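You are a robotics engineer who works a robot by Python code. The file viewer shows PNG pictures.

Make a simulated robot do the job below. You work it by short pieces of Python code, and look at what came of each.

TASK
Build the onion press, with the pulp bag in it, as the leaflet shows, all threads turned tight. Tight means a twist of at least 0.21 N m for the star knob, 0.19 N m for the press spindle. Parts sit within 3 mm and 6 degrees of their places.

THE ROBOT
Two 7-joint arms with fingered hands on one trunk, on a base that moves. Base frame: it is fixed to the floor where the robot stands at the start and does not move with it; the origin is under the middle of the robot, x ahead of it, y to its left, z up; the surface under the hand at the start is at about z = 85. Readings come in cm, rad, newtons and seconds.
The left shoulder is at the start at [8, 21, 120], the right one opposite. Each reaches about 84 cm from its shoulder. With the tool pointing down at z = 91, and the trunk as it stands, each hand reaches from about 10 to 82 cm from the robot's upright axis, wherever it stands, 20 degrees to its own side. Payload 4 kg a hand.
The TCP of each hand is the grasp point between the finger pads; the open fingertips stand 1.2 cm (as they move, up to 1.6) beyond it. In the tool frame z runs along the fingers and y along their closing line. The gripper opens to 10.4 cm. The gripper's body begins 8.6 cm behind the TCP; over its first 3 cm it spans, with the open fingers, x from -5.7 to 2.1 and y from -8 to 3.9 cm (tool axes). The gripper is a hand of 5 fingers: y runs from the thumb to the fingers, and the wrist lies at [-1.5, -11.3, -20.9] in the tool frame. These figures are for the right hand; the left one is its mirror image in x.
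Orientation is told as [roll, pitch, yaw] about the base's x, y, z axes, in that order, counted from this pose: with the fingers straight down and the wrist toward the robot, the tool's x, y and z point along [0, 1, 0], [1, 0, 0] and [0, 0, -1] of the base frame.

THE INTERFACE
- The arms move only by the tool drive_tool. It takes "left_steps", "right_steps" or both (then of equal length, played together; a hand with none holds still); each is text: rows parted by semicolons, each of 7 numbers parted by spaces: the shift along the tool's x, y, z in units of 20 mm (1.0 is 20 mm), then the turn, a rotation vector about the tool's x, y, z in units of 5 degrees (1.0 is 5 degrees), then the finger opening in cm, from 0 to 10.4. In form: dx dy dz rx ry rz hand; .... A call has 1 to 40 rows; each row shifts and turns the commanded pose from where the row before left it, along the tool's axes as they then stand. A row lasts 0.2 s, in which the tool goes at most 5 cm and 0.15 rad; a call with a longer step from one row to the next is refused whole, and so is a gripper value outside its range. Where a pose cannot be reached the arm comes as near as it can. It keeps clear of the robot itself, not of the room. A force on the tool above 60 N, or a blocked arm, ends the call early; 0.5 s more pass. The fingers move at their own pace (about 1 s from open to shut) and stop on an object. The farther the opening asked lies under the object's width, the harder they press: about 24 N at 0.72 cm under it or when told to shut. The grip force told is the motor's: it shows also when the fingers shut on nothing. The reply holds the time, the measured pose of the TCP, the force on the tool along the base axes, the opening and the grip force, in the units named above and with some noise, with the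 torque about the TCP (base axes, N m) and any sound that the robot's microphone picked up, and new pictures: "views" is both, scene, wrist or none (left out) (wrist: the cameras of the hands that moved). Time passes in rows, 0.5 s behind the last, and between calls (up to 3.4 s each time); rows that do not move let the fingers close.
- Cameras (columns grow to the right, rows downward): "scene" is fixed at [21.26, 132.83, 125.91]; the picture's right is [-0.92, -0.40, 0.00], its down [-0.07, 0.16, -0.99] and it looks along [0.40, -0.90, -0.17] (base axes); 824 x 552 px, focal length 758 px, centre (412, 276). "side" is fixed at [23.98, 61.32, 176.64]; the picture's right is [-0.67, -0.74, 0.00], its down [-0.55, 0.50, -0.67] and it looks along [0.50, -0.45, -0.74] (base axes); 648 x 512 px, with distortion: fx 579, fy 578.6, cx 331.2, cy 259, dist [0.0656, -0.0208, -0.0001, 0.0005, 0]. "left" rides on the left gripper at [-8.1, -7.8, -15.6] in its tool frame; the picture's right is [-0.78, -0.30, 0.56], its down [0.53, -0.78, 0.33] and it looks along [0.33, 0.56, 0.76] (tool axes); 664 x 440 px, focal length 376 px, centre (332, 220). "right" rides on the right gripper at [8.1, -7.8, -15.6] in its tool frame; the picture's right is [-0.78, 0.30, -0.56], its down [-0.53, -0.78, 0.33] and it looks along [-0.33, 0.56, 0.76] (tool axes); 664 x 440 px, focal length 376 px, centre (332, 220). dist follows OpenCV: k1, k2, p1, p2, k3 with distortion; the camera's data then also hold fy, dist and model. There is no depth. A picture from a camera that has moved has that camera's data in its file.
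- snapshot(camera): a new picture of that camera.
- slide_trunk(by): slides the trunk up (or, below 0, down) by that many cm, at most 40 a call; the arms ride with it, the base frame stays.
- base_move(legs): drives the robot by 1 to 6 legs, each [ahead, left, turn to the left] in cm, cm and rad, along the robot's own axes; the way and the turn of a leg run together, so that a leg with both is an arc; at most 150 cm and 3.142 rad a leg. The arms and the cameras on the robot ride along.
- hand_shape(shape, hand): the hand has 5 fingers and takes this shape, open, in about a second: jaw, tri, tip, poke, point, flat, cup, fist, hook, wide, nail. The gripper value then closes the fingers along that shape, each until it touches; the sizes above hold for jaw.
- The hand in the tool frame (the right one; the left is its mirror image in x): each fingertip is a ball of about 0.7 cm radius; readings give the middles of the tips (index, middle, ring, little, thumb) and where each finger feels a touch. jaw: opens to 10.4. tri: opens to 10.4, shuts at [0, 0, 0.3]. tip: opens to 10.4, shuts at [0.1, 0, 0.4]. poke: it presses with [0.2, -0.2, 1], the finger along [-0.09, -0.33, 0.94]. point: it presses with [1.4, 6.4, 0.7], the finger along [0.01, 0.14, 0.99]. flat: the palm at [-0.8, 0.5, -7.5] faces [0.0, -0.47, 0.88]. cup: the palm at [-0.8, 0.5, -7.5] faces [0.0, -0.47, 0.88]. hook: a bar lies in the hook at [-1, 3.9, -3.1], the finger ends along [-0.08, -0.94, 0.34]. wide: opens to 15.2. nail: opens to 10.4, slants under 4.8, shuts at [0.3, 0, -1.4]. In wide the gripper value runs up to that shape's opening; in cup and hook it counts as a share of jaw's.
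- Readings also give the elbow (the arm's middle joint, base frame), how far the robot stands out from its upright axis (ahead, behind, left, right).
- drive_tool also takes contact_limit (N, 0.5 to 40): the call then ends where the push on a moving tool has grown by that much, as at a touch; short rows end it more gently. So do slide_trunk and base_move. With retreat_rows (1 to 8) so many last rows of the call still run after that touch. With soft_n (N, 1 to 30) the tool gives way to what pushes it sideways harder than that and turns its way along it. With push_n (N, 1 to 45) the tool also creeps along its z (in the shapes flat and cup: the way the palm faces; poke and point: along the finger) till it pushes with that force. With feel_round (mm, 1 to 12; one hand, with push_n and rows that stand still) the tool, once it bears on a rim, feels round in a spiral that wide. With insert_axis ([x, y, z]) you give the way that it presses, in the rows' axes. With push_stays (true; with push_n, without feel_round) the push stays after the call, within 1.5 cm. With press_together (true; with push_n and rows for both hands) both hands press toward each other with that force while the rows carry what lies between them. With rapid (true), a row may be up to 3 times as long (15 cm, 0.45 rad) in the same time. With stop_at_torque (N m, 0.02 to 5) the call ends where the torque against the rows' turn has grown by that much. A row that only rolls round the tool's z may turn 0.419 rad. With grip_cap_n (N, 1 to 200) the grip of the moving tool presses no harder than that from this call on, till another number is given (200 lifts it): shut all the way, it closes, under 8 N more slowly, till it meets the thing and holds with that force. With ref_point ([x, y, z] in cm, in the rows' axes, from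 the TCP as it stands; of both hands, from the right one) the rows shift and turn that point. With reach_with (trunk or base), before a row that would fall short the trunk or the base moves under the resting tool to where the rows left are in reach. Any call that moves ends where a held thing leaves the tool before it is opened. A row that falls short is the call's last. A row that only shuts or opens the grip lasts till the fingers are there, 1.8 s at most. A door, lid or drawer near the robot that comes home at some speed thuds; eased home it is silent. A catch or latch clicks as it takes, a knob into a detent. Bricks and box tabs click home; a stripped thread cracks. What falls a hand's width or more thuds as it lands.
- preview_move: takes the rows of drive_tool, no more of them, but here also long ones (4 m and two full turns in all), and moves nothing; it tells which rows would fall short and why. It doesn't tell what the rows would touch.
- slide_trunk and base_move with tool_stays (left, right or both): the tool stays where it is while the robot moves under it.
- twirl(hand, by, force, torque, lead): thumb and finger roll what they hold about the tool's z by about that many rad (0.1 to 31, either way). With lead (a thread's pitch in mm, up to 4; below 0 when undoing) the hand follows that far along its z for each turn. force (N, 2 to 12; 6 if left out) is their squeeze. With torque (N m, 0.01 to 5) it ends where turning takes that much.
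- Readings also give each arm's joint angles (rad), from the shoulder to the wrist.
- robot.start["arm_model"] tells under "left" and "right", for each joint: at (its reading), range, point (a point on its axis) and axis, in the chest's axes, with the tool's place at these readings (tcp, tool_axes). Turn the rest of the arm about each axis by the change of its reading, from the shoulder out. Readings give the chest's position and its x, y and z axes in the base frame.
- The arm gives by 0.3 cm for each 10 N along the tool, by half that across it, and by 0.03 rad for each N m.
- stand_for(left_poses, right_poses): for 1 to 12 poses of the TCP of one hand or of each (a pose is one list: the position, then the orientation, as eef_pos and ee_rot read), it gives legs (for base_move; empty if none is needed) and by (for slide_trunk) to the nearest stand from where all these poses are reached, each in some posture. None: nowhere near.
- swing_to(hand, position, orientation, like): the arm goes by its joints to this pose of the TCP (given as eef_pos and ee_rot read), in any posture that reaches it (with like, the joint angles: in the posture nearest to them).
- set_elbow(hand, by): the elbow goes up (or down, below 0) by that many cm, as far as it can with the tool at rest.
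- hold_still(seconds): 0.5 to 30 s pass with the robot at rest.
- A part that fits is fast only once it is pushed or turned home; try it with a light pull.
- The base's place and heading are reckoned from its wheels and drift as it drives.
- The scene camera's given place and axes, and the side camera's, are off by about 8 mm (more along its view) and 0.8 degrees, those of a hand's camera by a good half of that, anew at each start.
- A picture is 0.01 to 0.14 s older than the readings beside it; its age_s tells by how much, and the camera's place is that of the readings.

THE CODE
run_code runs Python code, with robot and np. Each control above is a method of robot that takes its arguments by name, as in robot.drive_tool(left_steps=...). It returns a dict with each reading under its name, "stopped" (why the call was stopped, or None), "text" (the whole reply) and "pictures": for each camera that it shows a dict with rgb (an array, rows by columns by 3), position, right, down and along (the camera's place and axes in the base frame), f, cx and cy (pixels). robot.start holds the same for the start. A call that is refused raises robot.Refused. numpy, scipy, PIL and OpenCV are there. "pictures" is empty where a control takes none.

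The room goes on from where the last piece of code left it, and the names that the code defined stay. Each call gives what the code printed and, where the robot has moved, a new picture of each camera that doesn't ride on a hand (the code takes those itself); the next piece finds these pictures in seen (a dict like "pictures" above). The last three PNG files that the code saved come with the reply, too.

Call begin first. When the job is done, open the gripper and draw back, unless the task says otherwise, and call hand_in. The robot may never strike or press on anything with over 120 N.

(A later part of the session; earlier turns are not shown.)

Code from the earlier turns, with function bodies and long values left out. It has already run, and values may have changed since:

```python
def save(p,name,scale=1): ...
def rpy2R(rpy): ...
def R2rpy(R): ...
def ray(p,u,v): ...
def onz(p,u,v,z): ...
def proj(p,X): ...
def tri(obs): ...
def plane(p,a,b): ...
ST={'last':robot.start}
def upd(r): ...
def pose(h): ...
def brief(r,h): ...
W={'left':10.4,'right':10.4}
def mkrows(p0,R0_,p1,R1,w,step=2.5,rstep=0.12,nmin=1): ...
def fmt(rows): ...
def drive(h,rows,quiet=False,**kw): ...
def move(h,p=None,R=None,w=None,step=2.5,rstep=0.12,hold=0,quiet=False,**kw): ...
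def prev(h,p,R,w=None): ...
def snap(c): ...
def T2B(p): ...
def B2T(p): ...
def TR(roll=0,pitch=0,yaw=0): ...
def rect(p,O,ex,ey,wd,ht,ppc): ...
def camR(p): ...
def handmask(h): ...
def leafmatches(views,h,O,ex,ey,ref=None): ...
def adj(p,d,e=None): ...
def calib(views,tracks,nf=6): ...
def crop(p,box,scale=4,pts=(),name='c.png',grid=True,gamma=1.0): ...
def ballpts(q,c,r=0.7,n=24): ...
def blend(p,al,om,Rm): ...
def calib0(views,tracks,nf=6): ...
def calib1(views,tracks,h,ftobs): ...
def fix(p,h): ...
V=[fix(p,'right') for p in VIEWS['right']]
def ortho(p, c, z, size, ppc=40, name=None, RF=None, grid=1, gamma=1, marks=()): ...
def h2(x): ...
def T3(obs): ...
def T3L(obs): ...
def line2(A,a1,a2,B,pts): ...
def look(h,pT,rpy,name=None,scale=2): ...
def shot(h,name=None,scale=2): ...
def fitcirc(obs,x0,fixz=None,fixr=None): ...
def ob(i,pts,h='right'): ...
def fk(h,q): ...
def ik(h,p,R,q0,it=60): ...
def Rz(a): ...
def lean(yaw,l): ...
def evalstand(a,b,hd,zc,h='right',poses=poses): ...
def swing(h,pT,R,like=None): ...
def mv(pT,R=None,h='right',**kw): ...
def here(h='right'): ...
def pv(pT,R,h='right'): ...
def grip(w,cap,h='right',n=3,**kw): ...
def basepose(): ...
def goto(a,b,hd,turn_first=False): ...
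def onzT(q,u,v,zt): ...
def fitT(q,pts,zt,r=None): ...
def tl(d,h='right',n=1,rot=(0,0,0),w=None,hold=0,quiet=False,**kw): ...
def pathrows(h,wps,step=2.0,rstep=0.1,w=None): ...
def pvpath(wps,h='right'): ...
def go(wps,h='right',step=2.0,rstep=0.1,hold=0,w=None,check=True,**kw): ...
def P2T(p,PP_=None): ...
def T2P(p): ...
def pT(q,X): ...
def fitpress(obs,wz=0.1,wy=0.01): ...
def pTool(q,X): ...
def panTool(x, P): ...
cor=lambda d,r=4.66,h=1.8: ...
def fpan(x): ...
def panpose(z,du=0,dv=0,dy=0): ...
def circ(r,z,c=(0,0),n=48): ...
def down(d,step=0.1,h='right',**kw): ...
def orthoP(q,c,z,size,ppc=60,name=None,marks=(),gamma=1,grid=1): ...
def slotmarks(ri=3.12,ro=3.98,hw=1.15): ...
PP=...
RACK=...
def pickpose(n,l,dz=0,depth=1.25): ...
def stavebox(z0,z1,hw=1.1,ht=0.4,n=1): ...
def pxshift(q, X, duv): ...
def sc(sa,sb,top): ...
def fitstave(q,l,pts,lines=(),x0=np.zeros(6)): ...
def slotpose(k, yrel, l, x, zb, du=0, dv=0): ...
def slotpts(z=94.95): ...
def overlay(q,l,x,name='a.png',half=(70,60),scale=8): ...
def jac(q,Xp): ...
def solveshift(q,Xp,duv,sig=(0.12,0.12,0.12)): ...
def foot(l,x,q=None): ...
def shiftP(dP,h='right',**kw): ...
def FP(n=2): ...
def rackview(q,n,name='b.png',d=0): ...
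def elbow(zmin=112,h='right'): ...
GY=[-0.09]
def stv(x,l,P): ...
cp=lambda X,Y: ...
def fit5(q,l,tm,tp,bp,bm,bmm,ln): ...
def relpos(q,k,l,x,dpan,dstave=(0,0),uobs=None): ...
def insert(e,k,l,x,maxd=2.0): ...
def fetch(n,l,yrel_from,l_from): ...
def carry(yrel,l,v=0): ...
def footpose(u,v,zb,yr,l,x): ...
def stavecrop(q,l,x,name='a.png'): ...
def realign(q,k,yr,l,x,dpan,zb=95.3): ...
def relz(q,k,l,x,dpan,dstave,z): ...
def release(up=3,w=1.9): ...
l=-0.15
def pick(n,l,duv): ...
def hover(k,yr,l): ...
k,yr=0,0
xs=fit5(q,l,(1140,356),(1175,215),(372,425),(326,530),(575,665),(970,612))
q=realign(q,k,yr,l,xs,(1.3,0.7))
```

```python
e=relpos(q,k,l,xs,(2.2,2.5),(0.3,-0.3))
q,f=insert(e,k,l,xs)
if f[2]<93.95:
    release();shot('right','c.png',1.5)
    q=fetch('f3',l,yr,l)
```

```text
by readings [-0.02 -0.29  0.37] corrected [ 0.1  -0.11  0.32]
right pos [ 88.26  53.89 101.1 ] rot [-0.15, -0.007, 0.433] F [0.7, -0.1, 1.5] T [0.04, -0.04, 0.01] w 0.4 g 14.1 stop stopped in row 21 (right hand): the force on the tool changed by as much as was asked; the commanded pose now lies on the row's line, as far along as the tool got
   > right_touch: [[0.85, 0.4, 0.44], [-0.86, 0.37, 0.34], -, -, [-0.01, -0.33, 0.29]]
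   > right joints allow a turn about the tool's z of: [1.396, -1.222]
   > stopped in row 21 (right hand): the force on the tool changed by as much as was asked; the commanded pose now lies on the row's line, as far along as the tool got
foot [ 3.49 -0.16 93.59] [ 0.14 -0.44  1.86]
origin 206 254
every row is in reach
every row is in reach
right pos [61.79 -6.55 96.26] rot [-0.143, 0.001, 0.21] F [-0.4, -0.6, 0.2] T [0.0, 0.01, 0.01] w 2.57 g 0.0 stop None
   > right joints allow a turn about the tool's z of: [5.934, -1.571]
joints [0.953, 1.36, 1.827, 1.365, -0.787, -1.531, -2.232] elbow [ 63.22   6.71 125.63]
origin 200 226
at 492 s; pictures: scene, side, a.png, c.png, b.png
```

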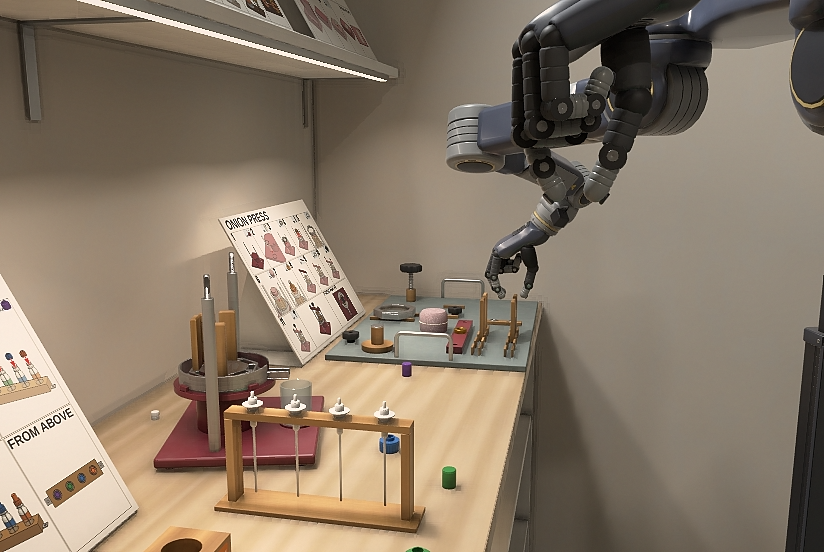

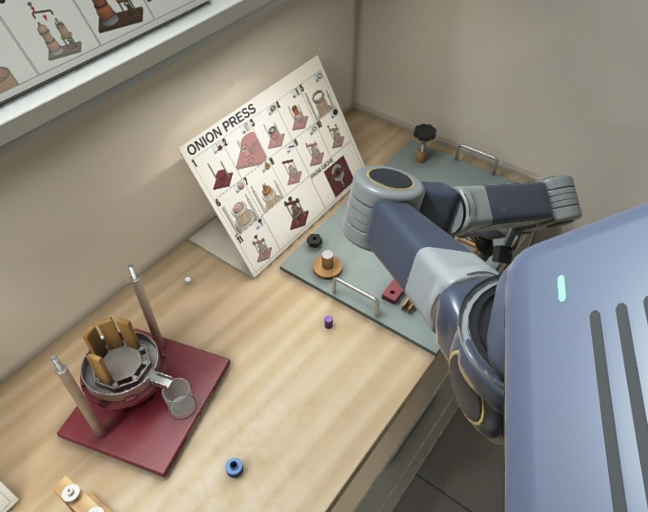

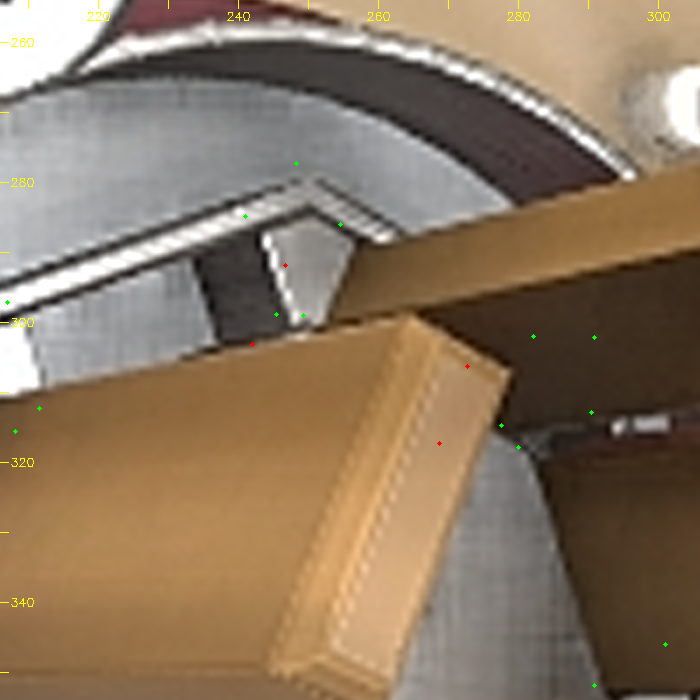

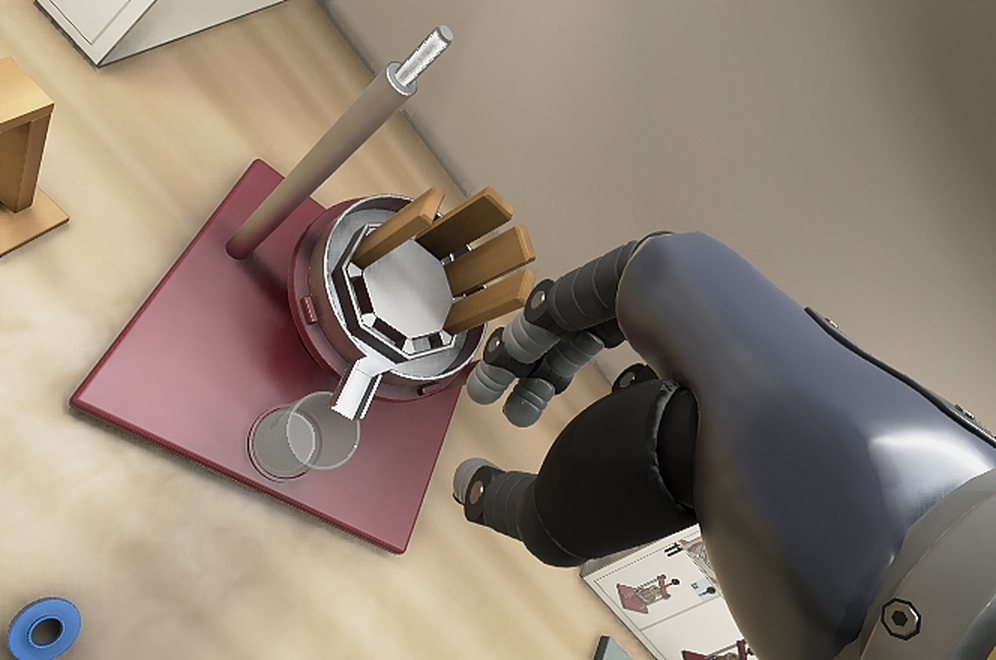

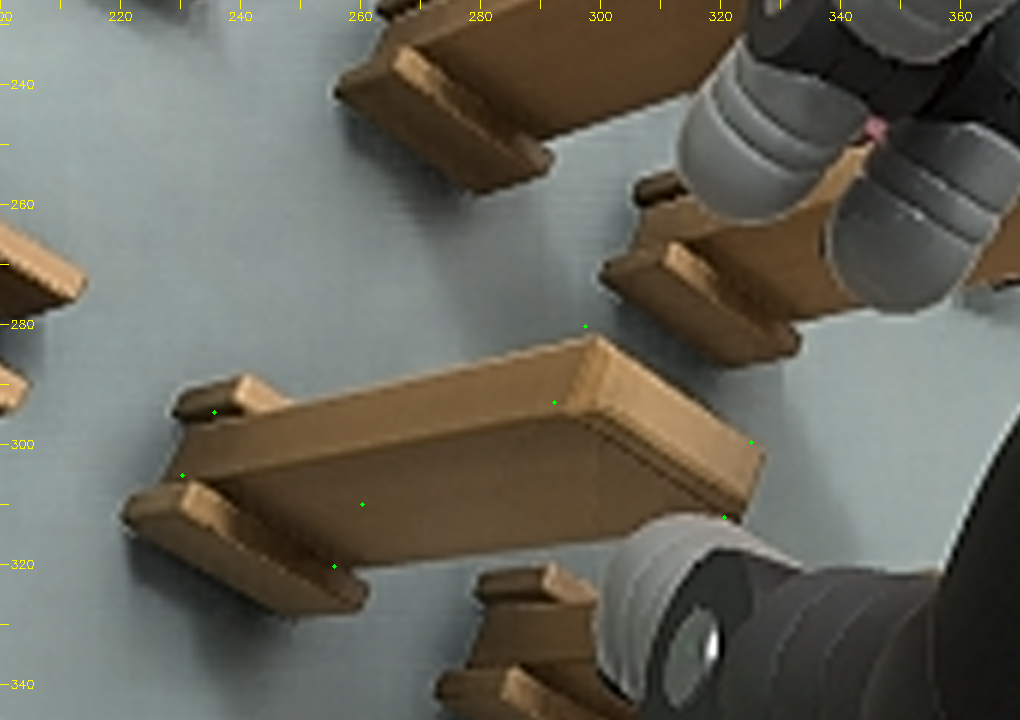

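```python
def hover(k,yr,l):
    yw=PP[2]+yr;z=np.zeros(6)
    go([([68,0,110],lean(yw*0.2,l)),([76,14,110],lean(yw*0.6,l)),footpose(-12,0,100,yr,l,z)],quiet=True);elbow(112)
    q0=shot('right')
    t=[x for x in ST['last']['right_touch'] if isinstance(x,(list,tuple,np.ndarray))]
    if len(t)!=3: raise RuntimeError('grip')
    GY[0]=((t[0][1]+t[1][1])/2+t[2][1])/2;stavecrop(q0,l,z,'c.png')
    c=Rz(k*np.pi/4)@[3.58,0,0]
    if c[0]>0: wps=[footpose(-6,0,100,yr,l,z),footpose(c[0]*0.3,c[1]*0.3,100,yr,l,z),slotpose(k,yr,l,z,99.5),slotpose(k,yr,l,z,96.0)]
    else: wps=[footpose(-9,c[1],103,yr,l,z),slotpose(k,yr,l,z,103),slotpose(k,yr,l,z,96.0)]
    r=go(wps,step=0.8,contact_limit=3,hold=1)
    q=shot('right');stavecrop(q,l,z);overlay(q,l,z,'b.png',half=(70,70),scale=7);return q0,q
pick('f3',l,(0.5,2.2));elbow(110)
k,yr=1,np.pi/4
q0,q=hover(k,yr,l)
```

```text
right pos [ 61.65  -6.64 105.55] rot [-0.153, -0.001, 0.21] F [0.4, -1.1, -0.9] T [0.0, 0.03, -0.02] w 0.06 g 13.5 stop None
   > right_touch: [[0.8, 0.29, 0.52], [-0.99, 0.33, 0.42], -, -, [0.0, -0.5, 0.26]]
   > right joints allow a turn about the tool's z of: [1.571, -1.396]
joints [0.925, 1.511, 1.682, 1.461, -0.899, -1.679, -2.155] elbow [ 64.22   7.25 129.83]
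every row is in reach
joints [-0.501, 1.611, 1.693, 1.716, -0.944, -1.597, -2.065] elbow [ 58.27  46.01 132.39]
every row is in reach
right pos [ 86.05  55.81 103.39] rot [-0.151, 0.0, 1.269] F [-0.3, 0.3, -0.8] T [-0.02, -0.03, -0.01] w 0.06 g 13.9 stop None
   > right_touch: [[0.86, 0.23, 0.52], [-0.96, 0.4, 0.27], -, -, [0.03, -0.46, 0.23]]
   > right joints allow a turn about the tool's z of: [1.222, -0.873]
origin 186 233
at 516 s; pictures: scene, side, c.png, a.png, b.png
```

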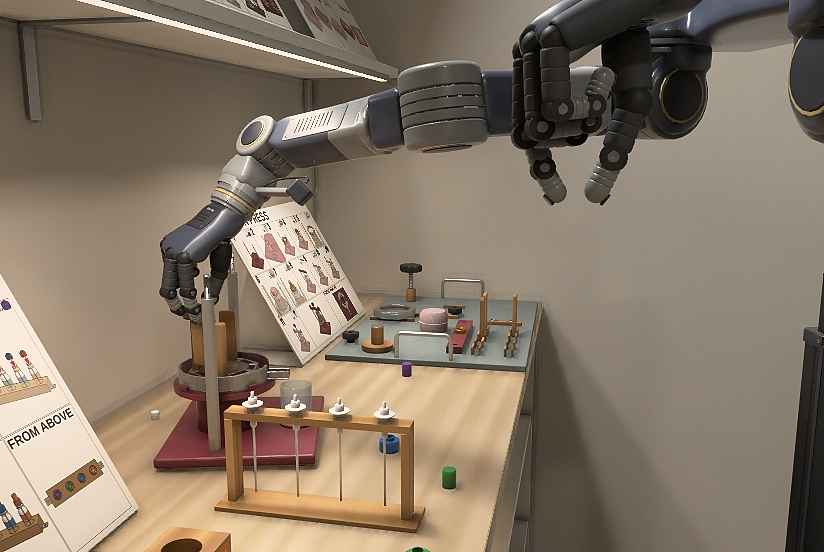

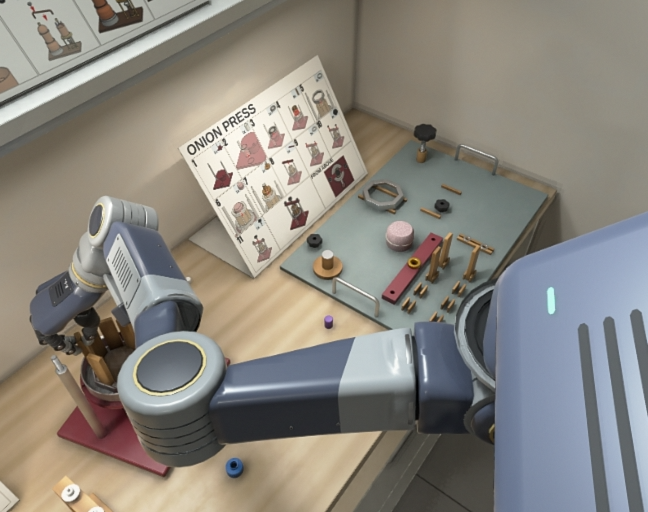

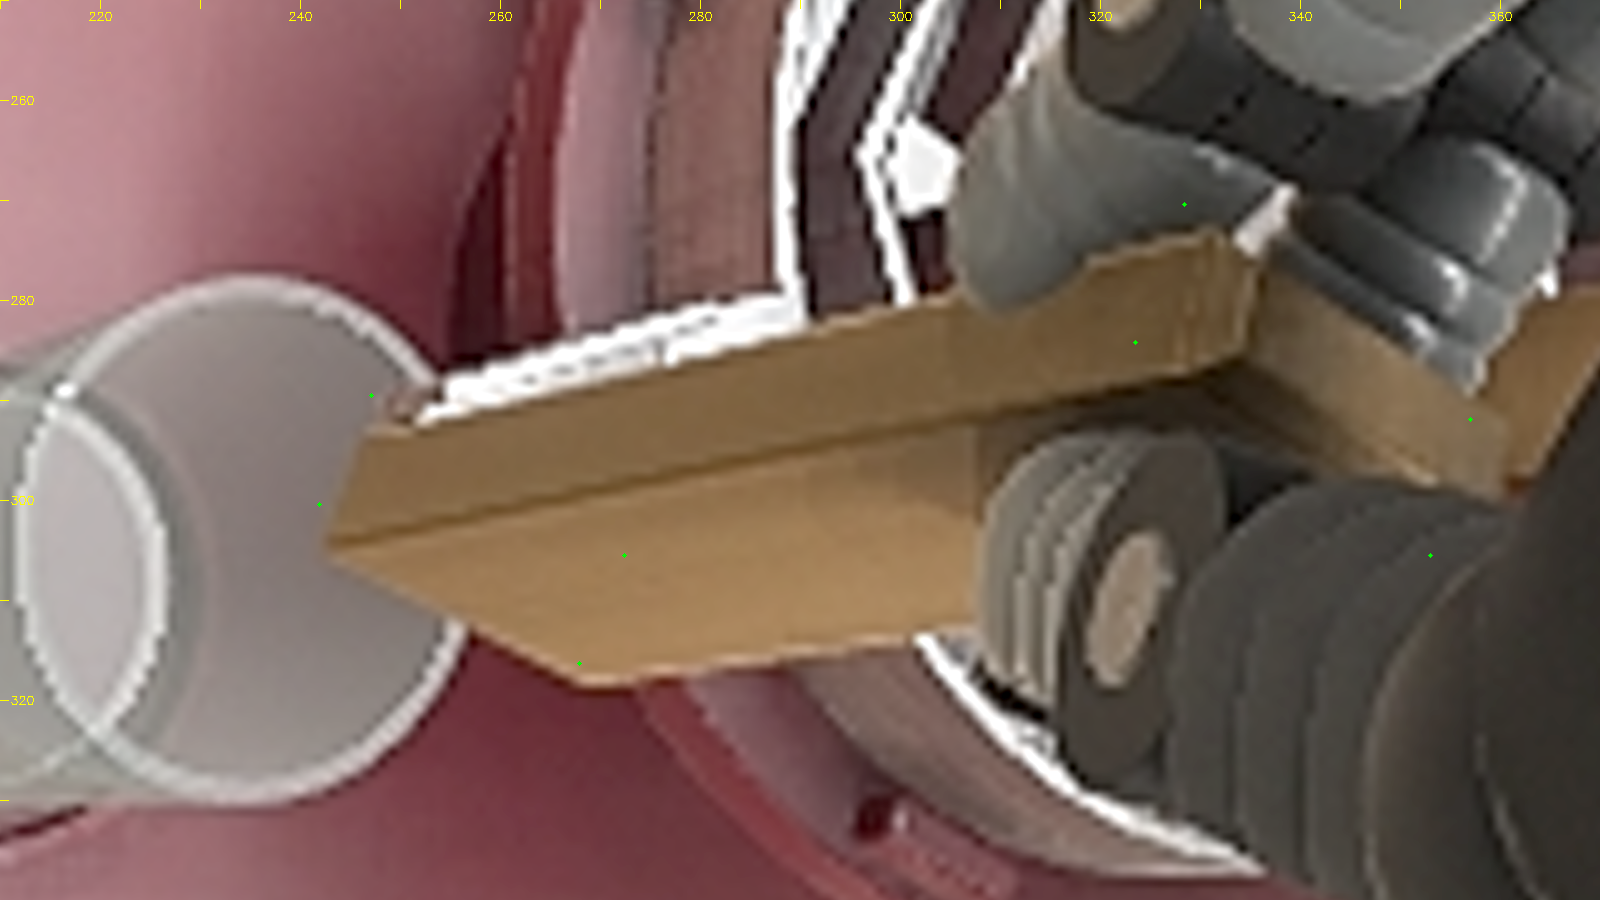

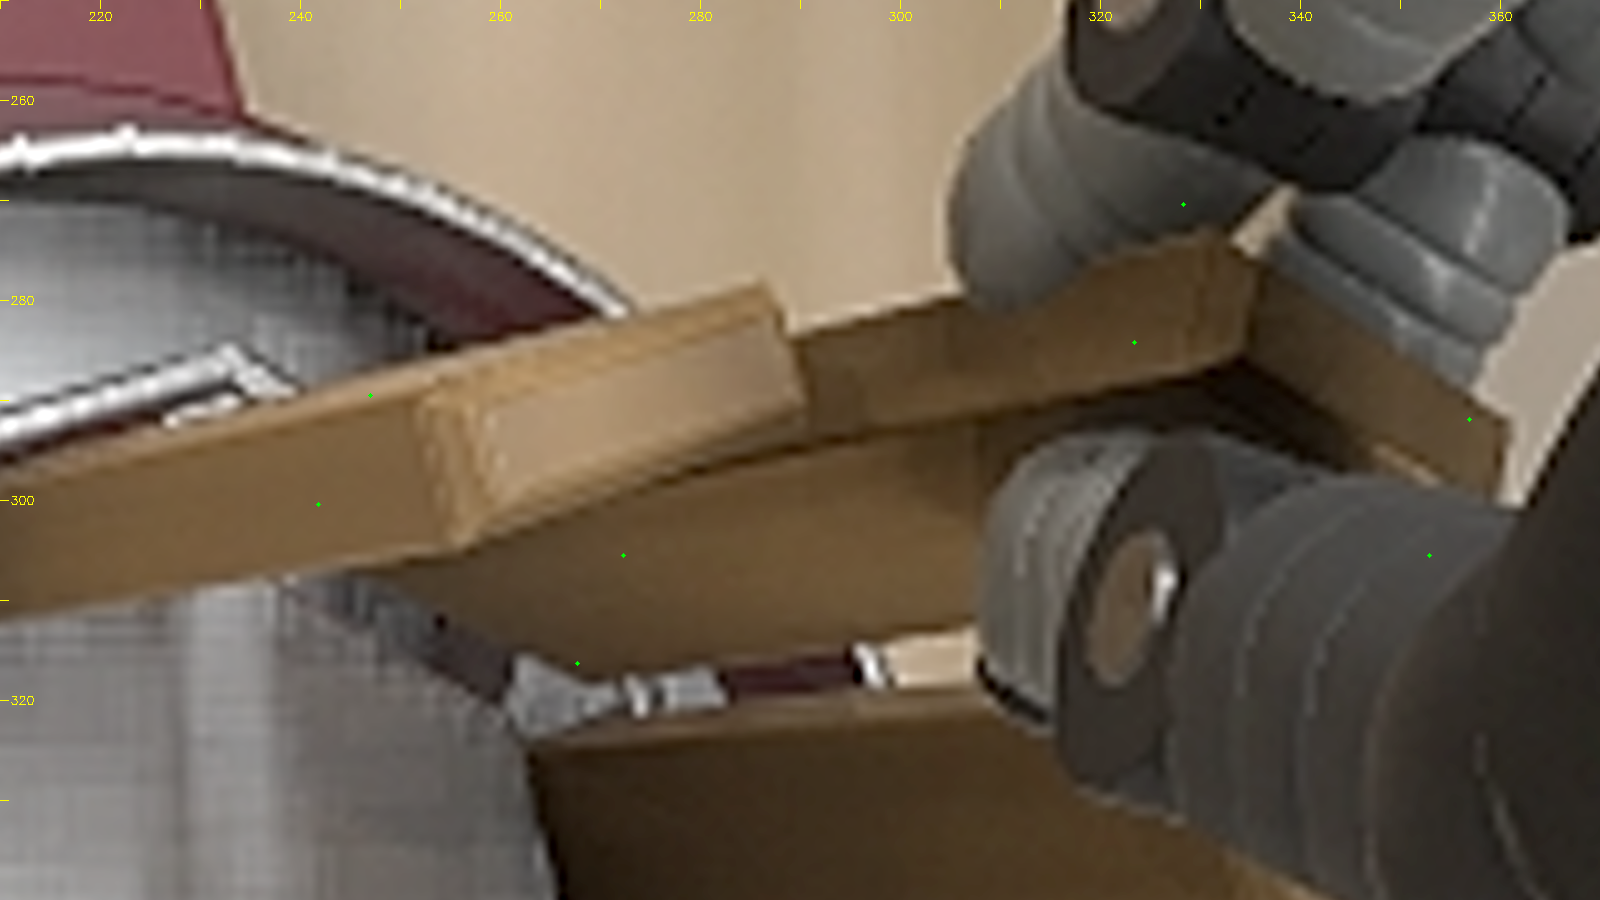

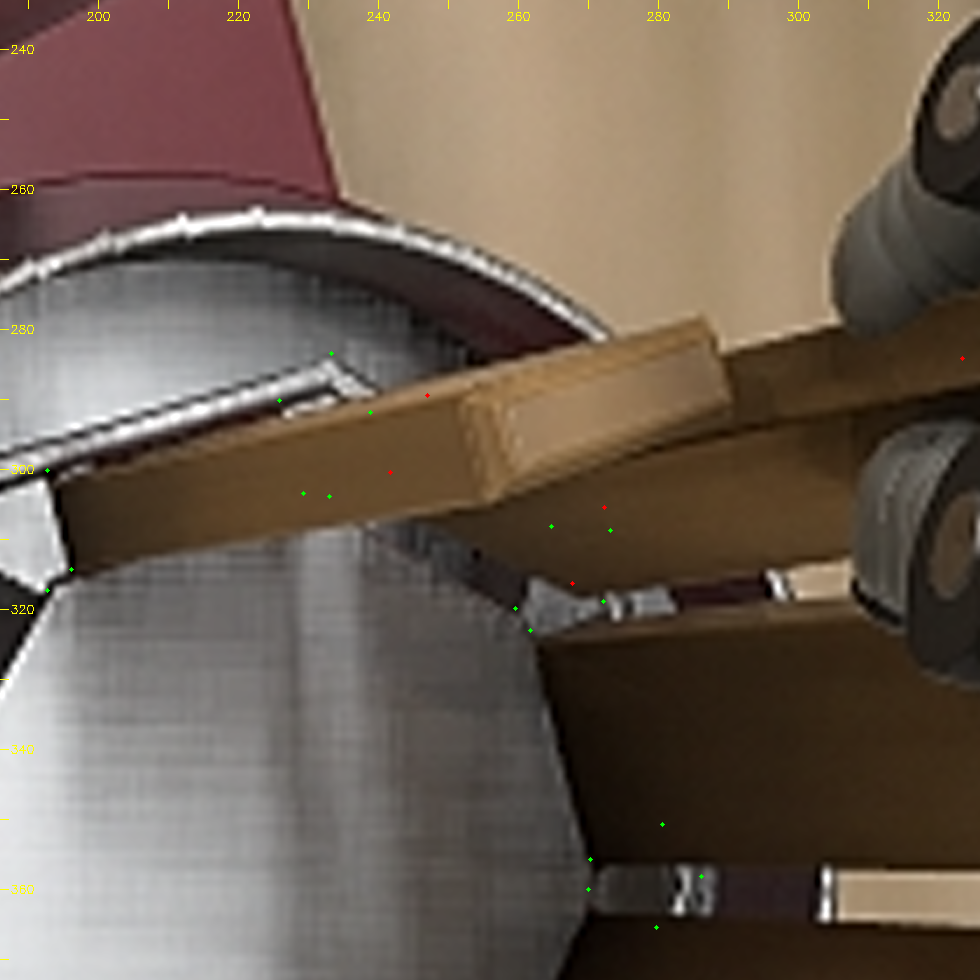

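```python
xs=fit5(q0,l,(1165,378),(1205,230),(375,428),(332,546),(590,683),(970,625))
q=realign(q,k,yr,l,xs,(0.3,0.8))
```

```text
[0.024, 0.179, -0.014, 0.007, 0.016, 0.061] [-0.  -0.4 -0.   0.1 -0.1  0.1 -0.4 -0.3  0.4 -0.1 -0.5]
origin 197 245
at 518 s; pictures: scene, side, a.png
```

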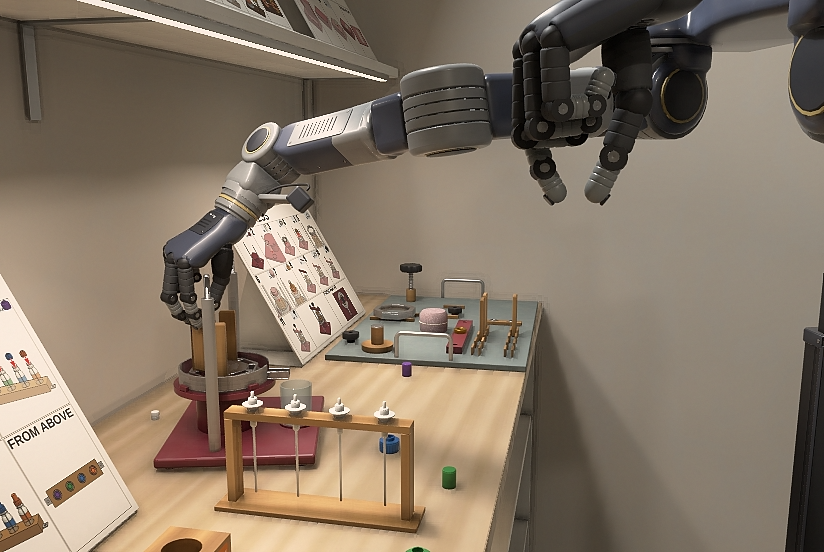

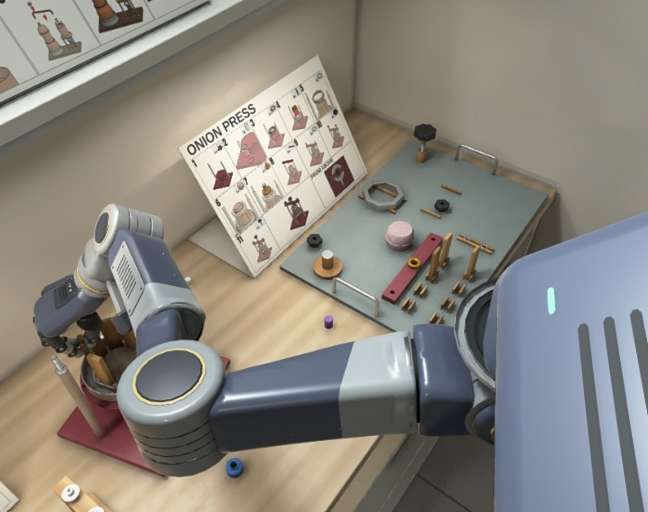

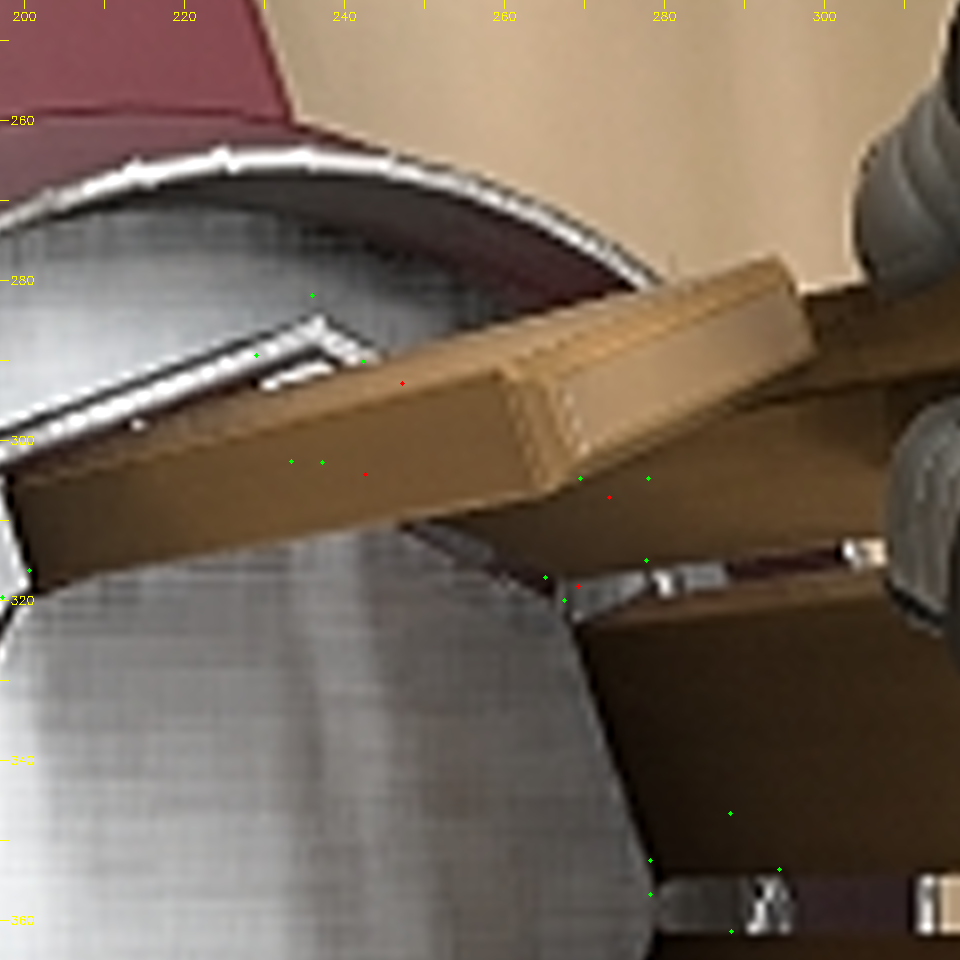

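```python
e=relpos(q,k,l,xs,(0.9,2.7),(0,-0.2))
q,f=insert(e,k,l,xs)
if f[2]<93.95:
    release();shot('right','c.png',1.5)
    q=fetch('b3',l,yr,l)
```

```text
by readings [ 0.02 -0.19  0.26] corrected [0.04 0.01 0.25]
right pos [ 85.97  55.72 102.28] rot [-0.151, -0.016, 1.202] F [0.7, 0.0, 2.5] T [0.01, 0.03, 0.01] w 0.17 g 13.8 stop stopped in row 8 (right hand): the force on the tool changed by as much as was asked; the commanded pose now lies on the row's line, as far along as the tool got
   > right_touch: [[0.91, 0.18, 0.4], [-0.86, 0.46, 0.3], -, -, [0.02, -0.4, 0.35]]
   > right joints allow a turn about the tool's z of: [1.047, -0.873]
   > stopped in row 8 (right hand): the force on the tool changed by as much as was asked; the commanded pose now lies on the row's line, as far along as the tool got
foot [ 2.44  2.48 94.88] [0.27 0.2  1.51]
origin 207 255
at 522 s; pictures: scene, side, a.png
```

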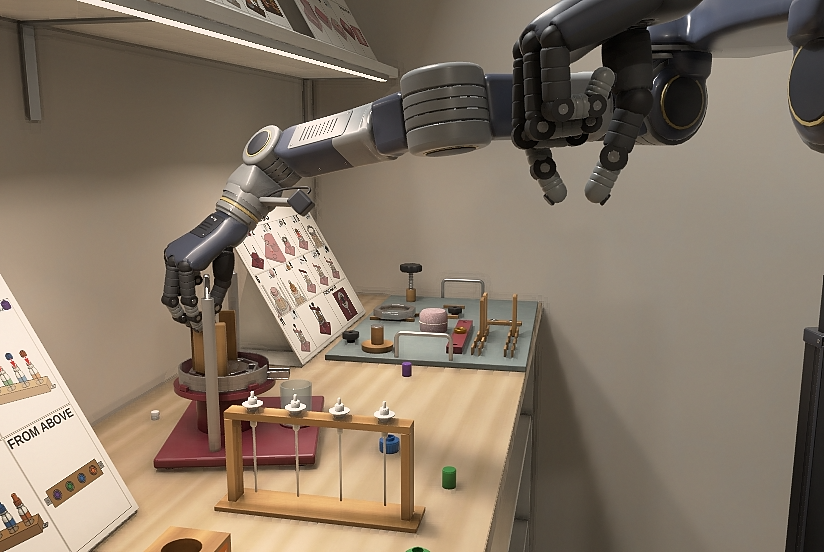

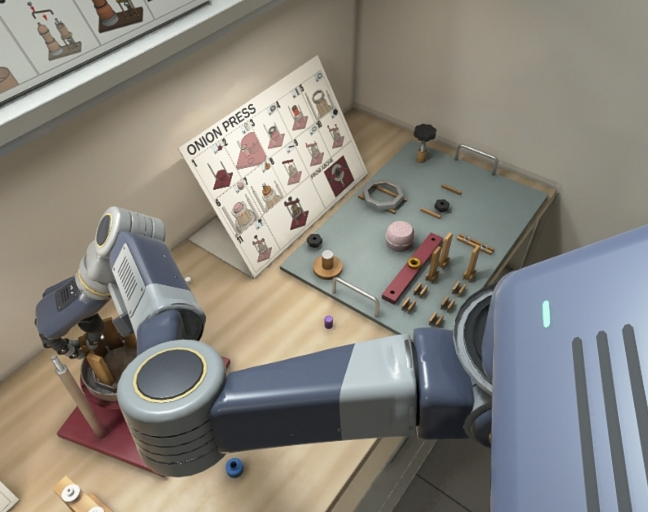

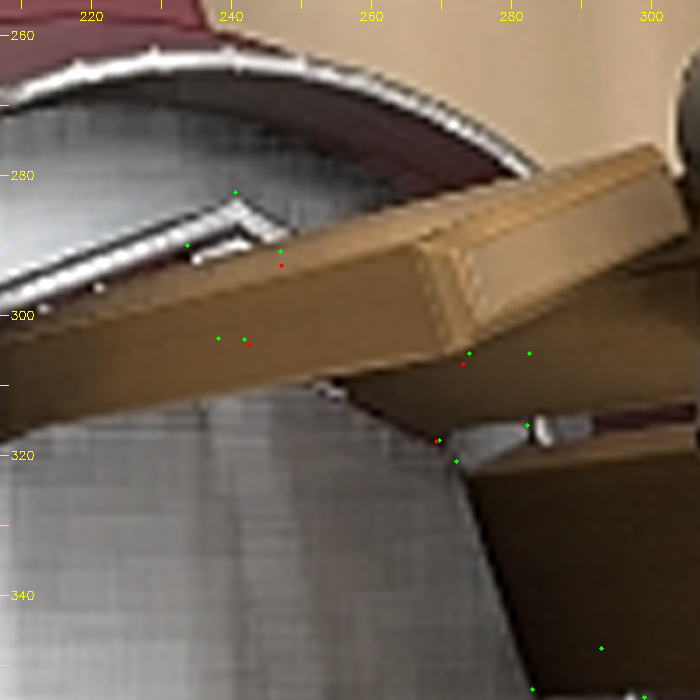

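```python
crop(q,(235,295,295,335),18,pTool(q,stv(xs,l,[sc(sa,sb,0) for sa in(-1,1) for sb in(-1,1)])),'a.png',gamma=0.55);stavecrop(q,l,xs,'b.png');print(jac(q,Rz(k*np.pi/4)@[3.58,0,94.95]))
crop(snap('scene'),(170,300,260,390),10,name='c.png');
```

```text
[[ 12.09  -4.76   8.06]
 [ -5.39 -14.32  -1.58]]
at 522 s; pictures: a.png, b.png, c.png
```

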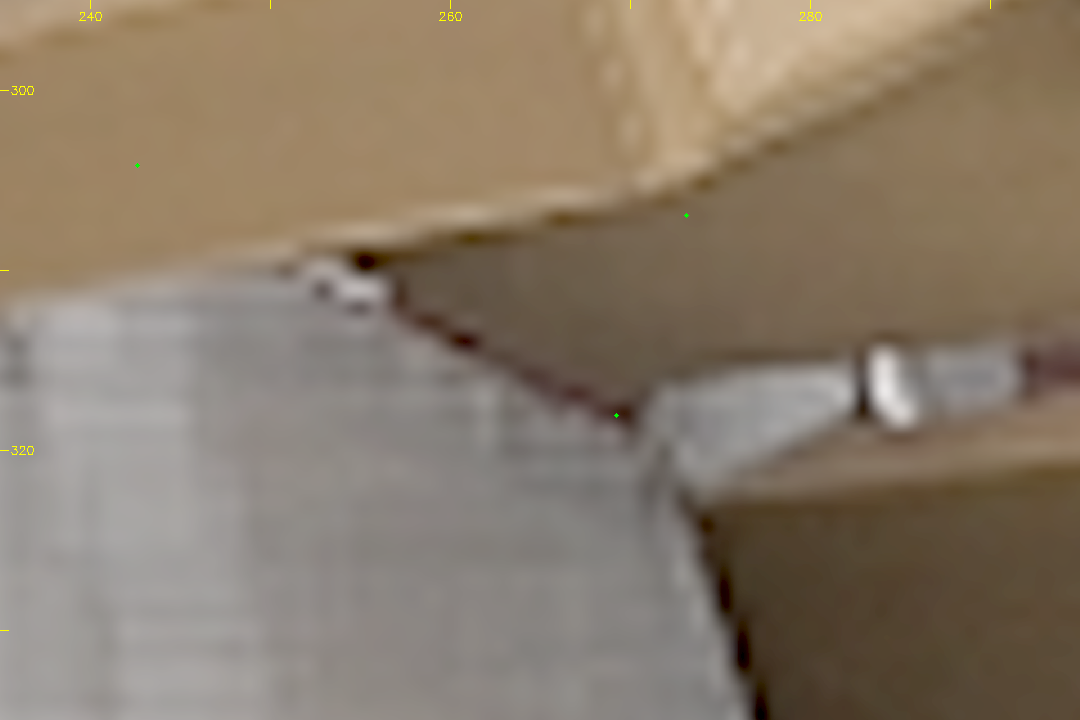

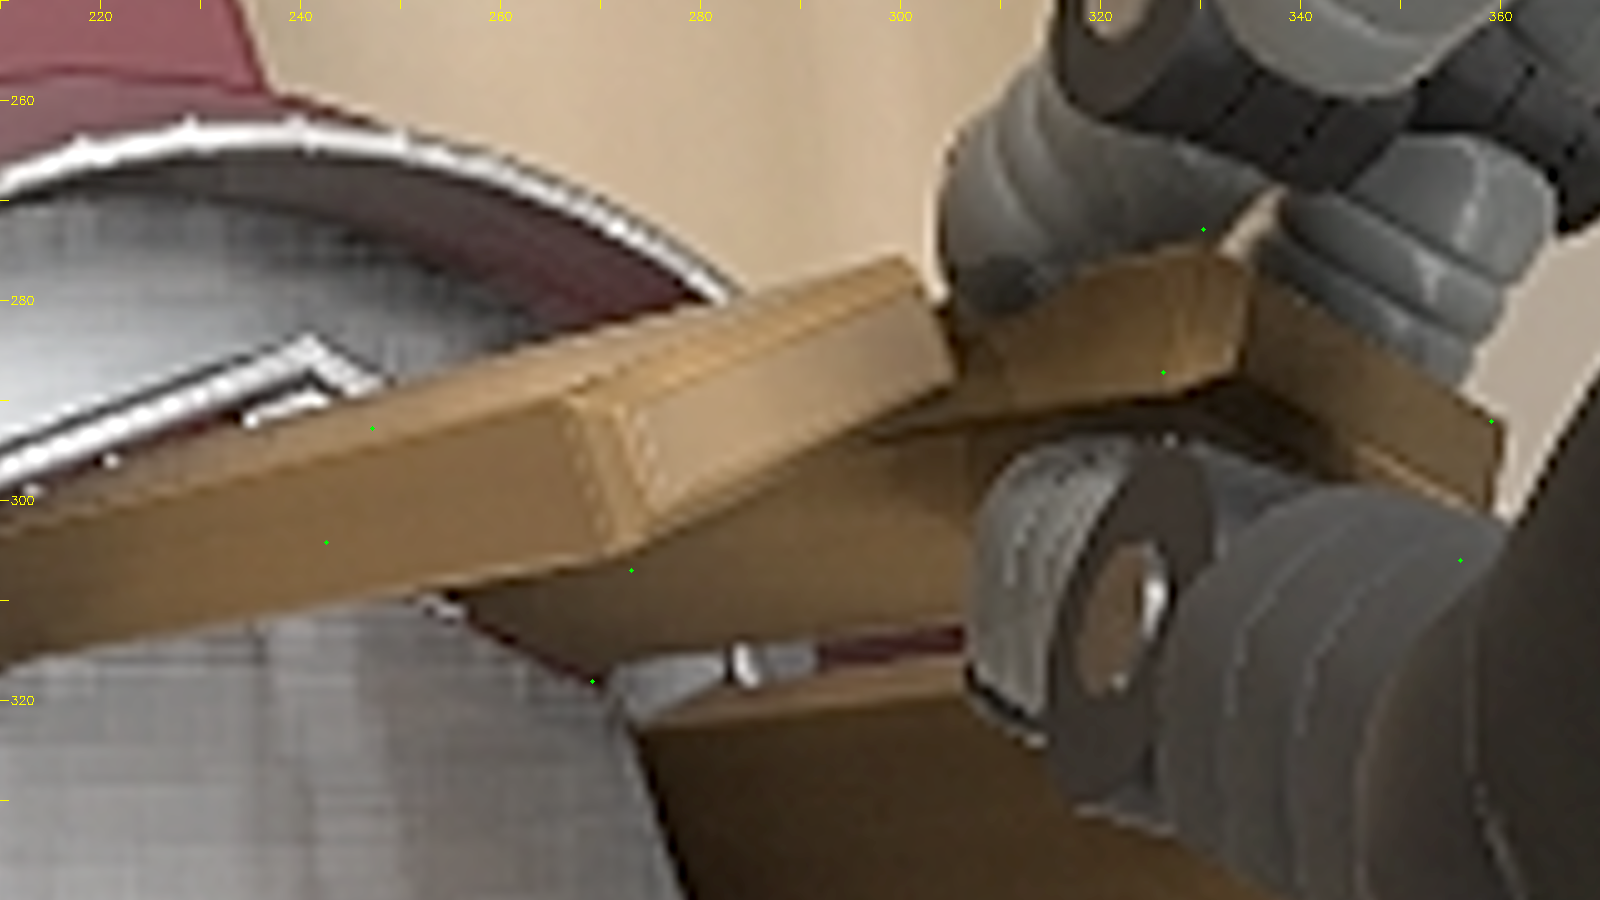

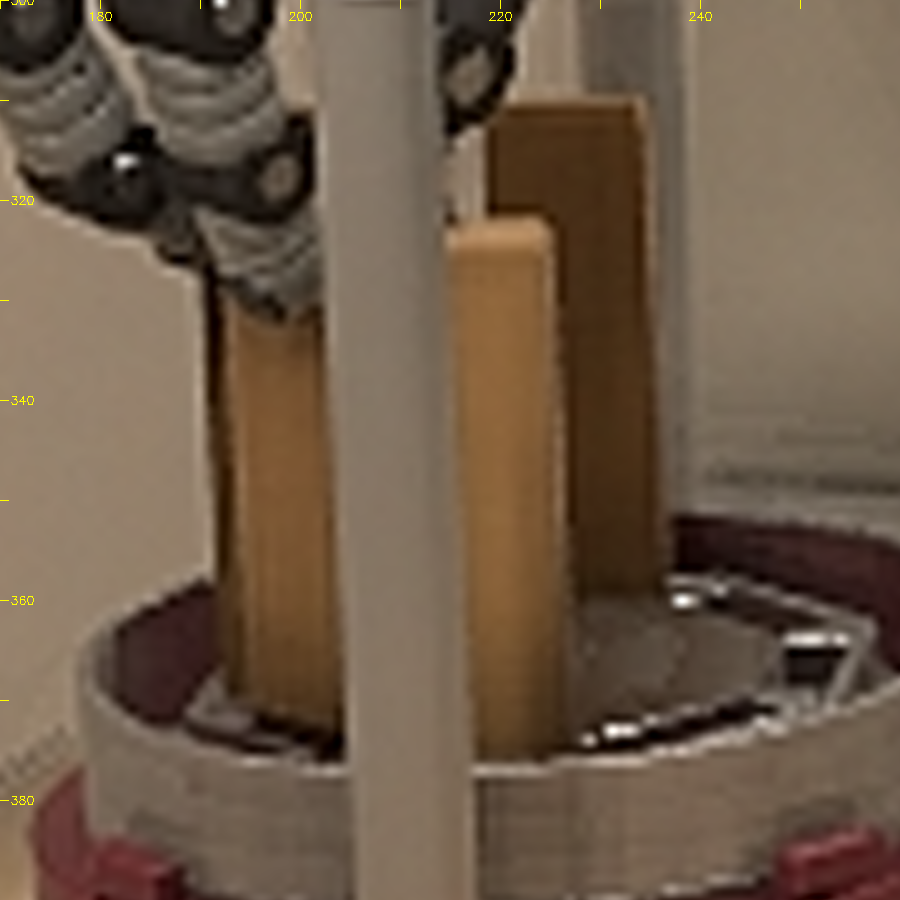

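```python
def nudge(k,rad,tan,lift=0.3,lim=5):
    down(-lift,quiet=True);shiftP(Rz(k*np.pi/4)@[rad,tan,0],hold=1,quiet=True)
    r=down(lift+1.9,contact_limit=lim,quiet=True);q=shot('right');f=foot(l,xs);print('foot',f,FP(1));overlay(q,l,xs,half=(50,50),scale=7);return q,f
q,f=nudge(k,-0.08,-0.07)
```

```text
right pos [ 86.1   55.59 102.35] rot [-0.15, -0.016, 1.202] F [-0.5, 0.4, 1.3] T [0.03, 0.01, 0.01] w 0.2 g 13.8 stop stopped in row 8 (right hand): the force on the tool changed by as much as was asked; the commanded pose now lies on the row's line, as far along as the tool got
   > right_touch: [[0.88, 0.25, 0.4], [-0.83, 0.42, 0.34], -, -, [0.01, -0.54, 0.23]]
   > right joints allow a turn about the tool's z of: [1.047, -0.873]
   > stopped in row 8 (right hand): the force on the tool changed by as much as was asked; the commanded pose now lies on the row's line, as far along as the tool got
foot [ 2.49  2.32 94.93] [0.03 0.2  1.74]
origin 207 255
at 527 s; pictures: scene, side, a.png
```

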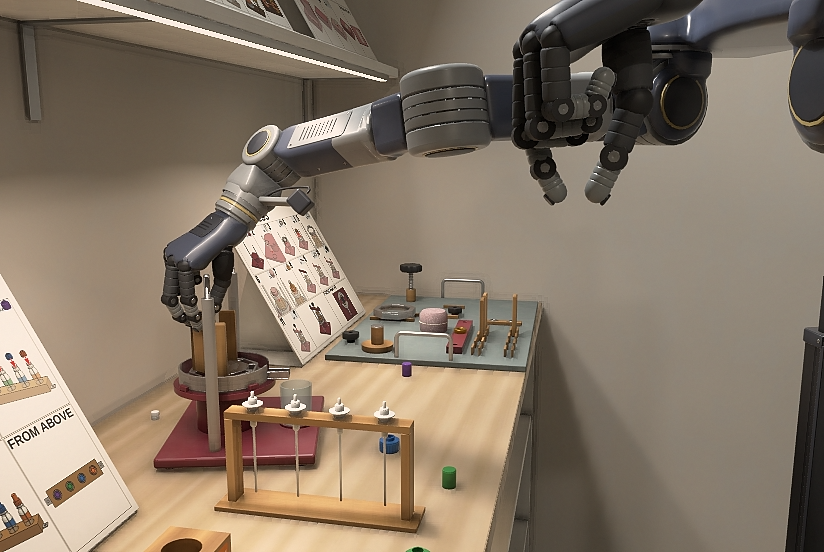

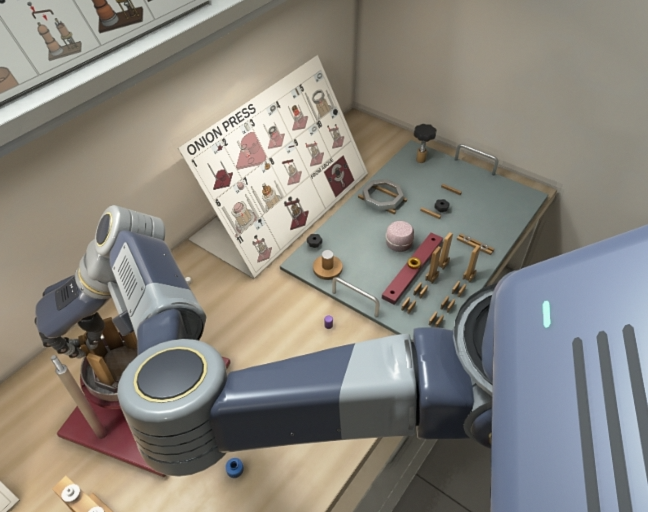

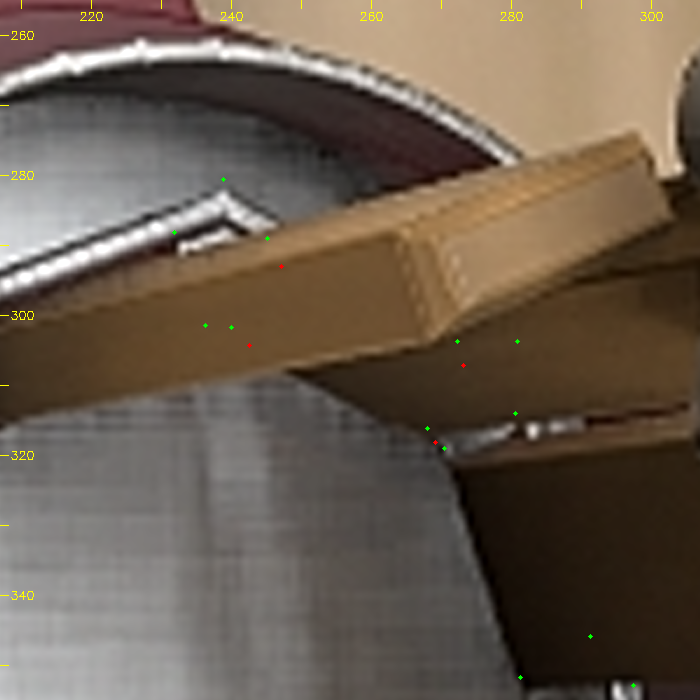

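```python
def turnz(ang,ref=None,h='right',**kw):
    # turn about the world vertical through tool point ref
    p,R=pose(h);c=p if ref is None else p+R@ref
    Q=Rz(ang);return move(h,c+Q@(p-c),Q@R,rstep=0.03,quiet=True,**kw)
def search(k,offs,lift=0.3,lim=3,first=True):
    cur=np.zeros(2)
    for o in offs:
        if not first: down(-lift,quiet=True)
        first=False
        d=np.array(o)-cur;cur=np.array(o,float)
        if np.abs(d).max()>0: shiftP(Rz(k*np.pi/4)@[d[0],d[1],0],hold=1,quiet=True)
        z0=foot(l,xs)[2]
        p,R=pose('right');rows=[list(R.T@[0,0,-0.1]/2)+[0,0,0,W['right']]]*24
        r=upd(robot.drive_tool(right_steps=fmt(rows),contact_limit=lim));f=foot(l,xs);print(o,f,r['right_contact_force'])
        if f[2]<94.3: break
    q=shot('right');f=foot(l,xs);print('foot',f,FP(1));overlay(q,l,xs,half=(50,50),scale=7);return q,f
down(-0.3,quiet=True);turnz(-0.05,stv(xs,l,[0,0,0])[0])
q,f=search(k,[(0.08,0.05),(0.15,0.05),(0.08,0.13),(0.08,-0.03),(0.0,0.05),(0.15,0.13),(0.15,-0.03),(0,0.13)])
```

```text
(0.08, 0.05) [ 2.4   2.38 94.96] [1.3, 0.4, 1.7]
(0.15, 0.05) [ 2.6   2.45 94.94] [0.4, -0.2, 0.5]
(0.08, 0.13) [ 2.34  2.47 94.87] [-0.3, -0.1, 1.5]
(0.08, -0.03) [ 2.5   2.48 94.96] [0.2, 0.4, 0.7]
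(0.0, 0.05) [ 2.37  2.49 94.9 ] [-0.6, -1.1, 2.3]
(0.15, 0.13) [ 2.36  2.5  94.81] [1.3, -0.4, 2.8]
(0.15, -0.03) [ 2.53  2.36 94.84] [-0.3, 0.2, 1.3]
(0, 0.13) [ 2.36  2.42 94.85] [-1.0, -0.7, 2.5]
foot [ 2.34  2.43 94.85] [0.01 0.08 1.86]
origin 207 255
at 555 s; pictures: scene, side, a.png
```

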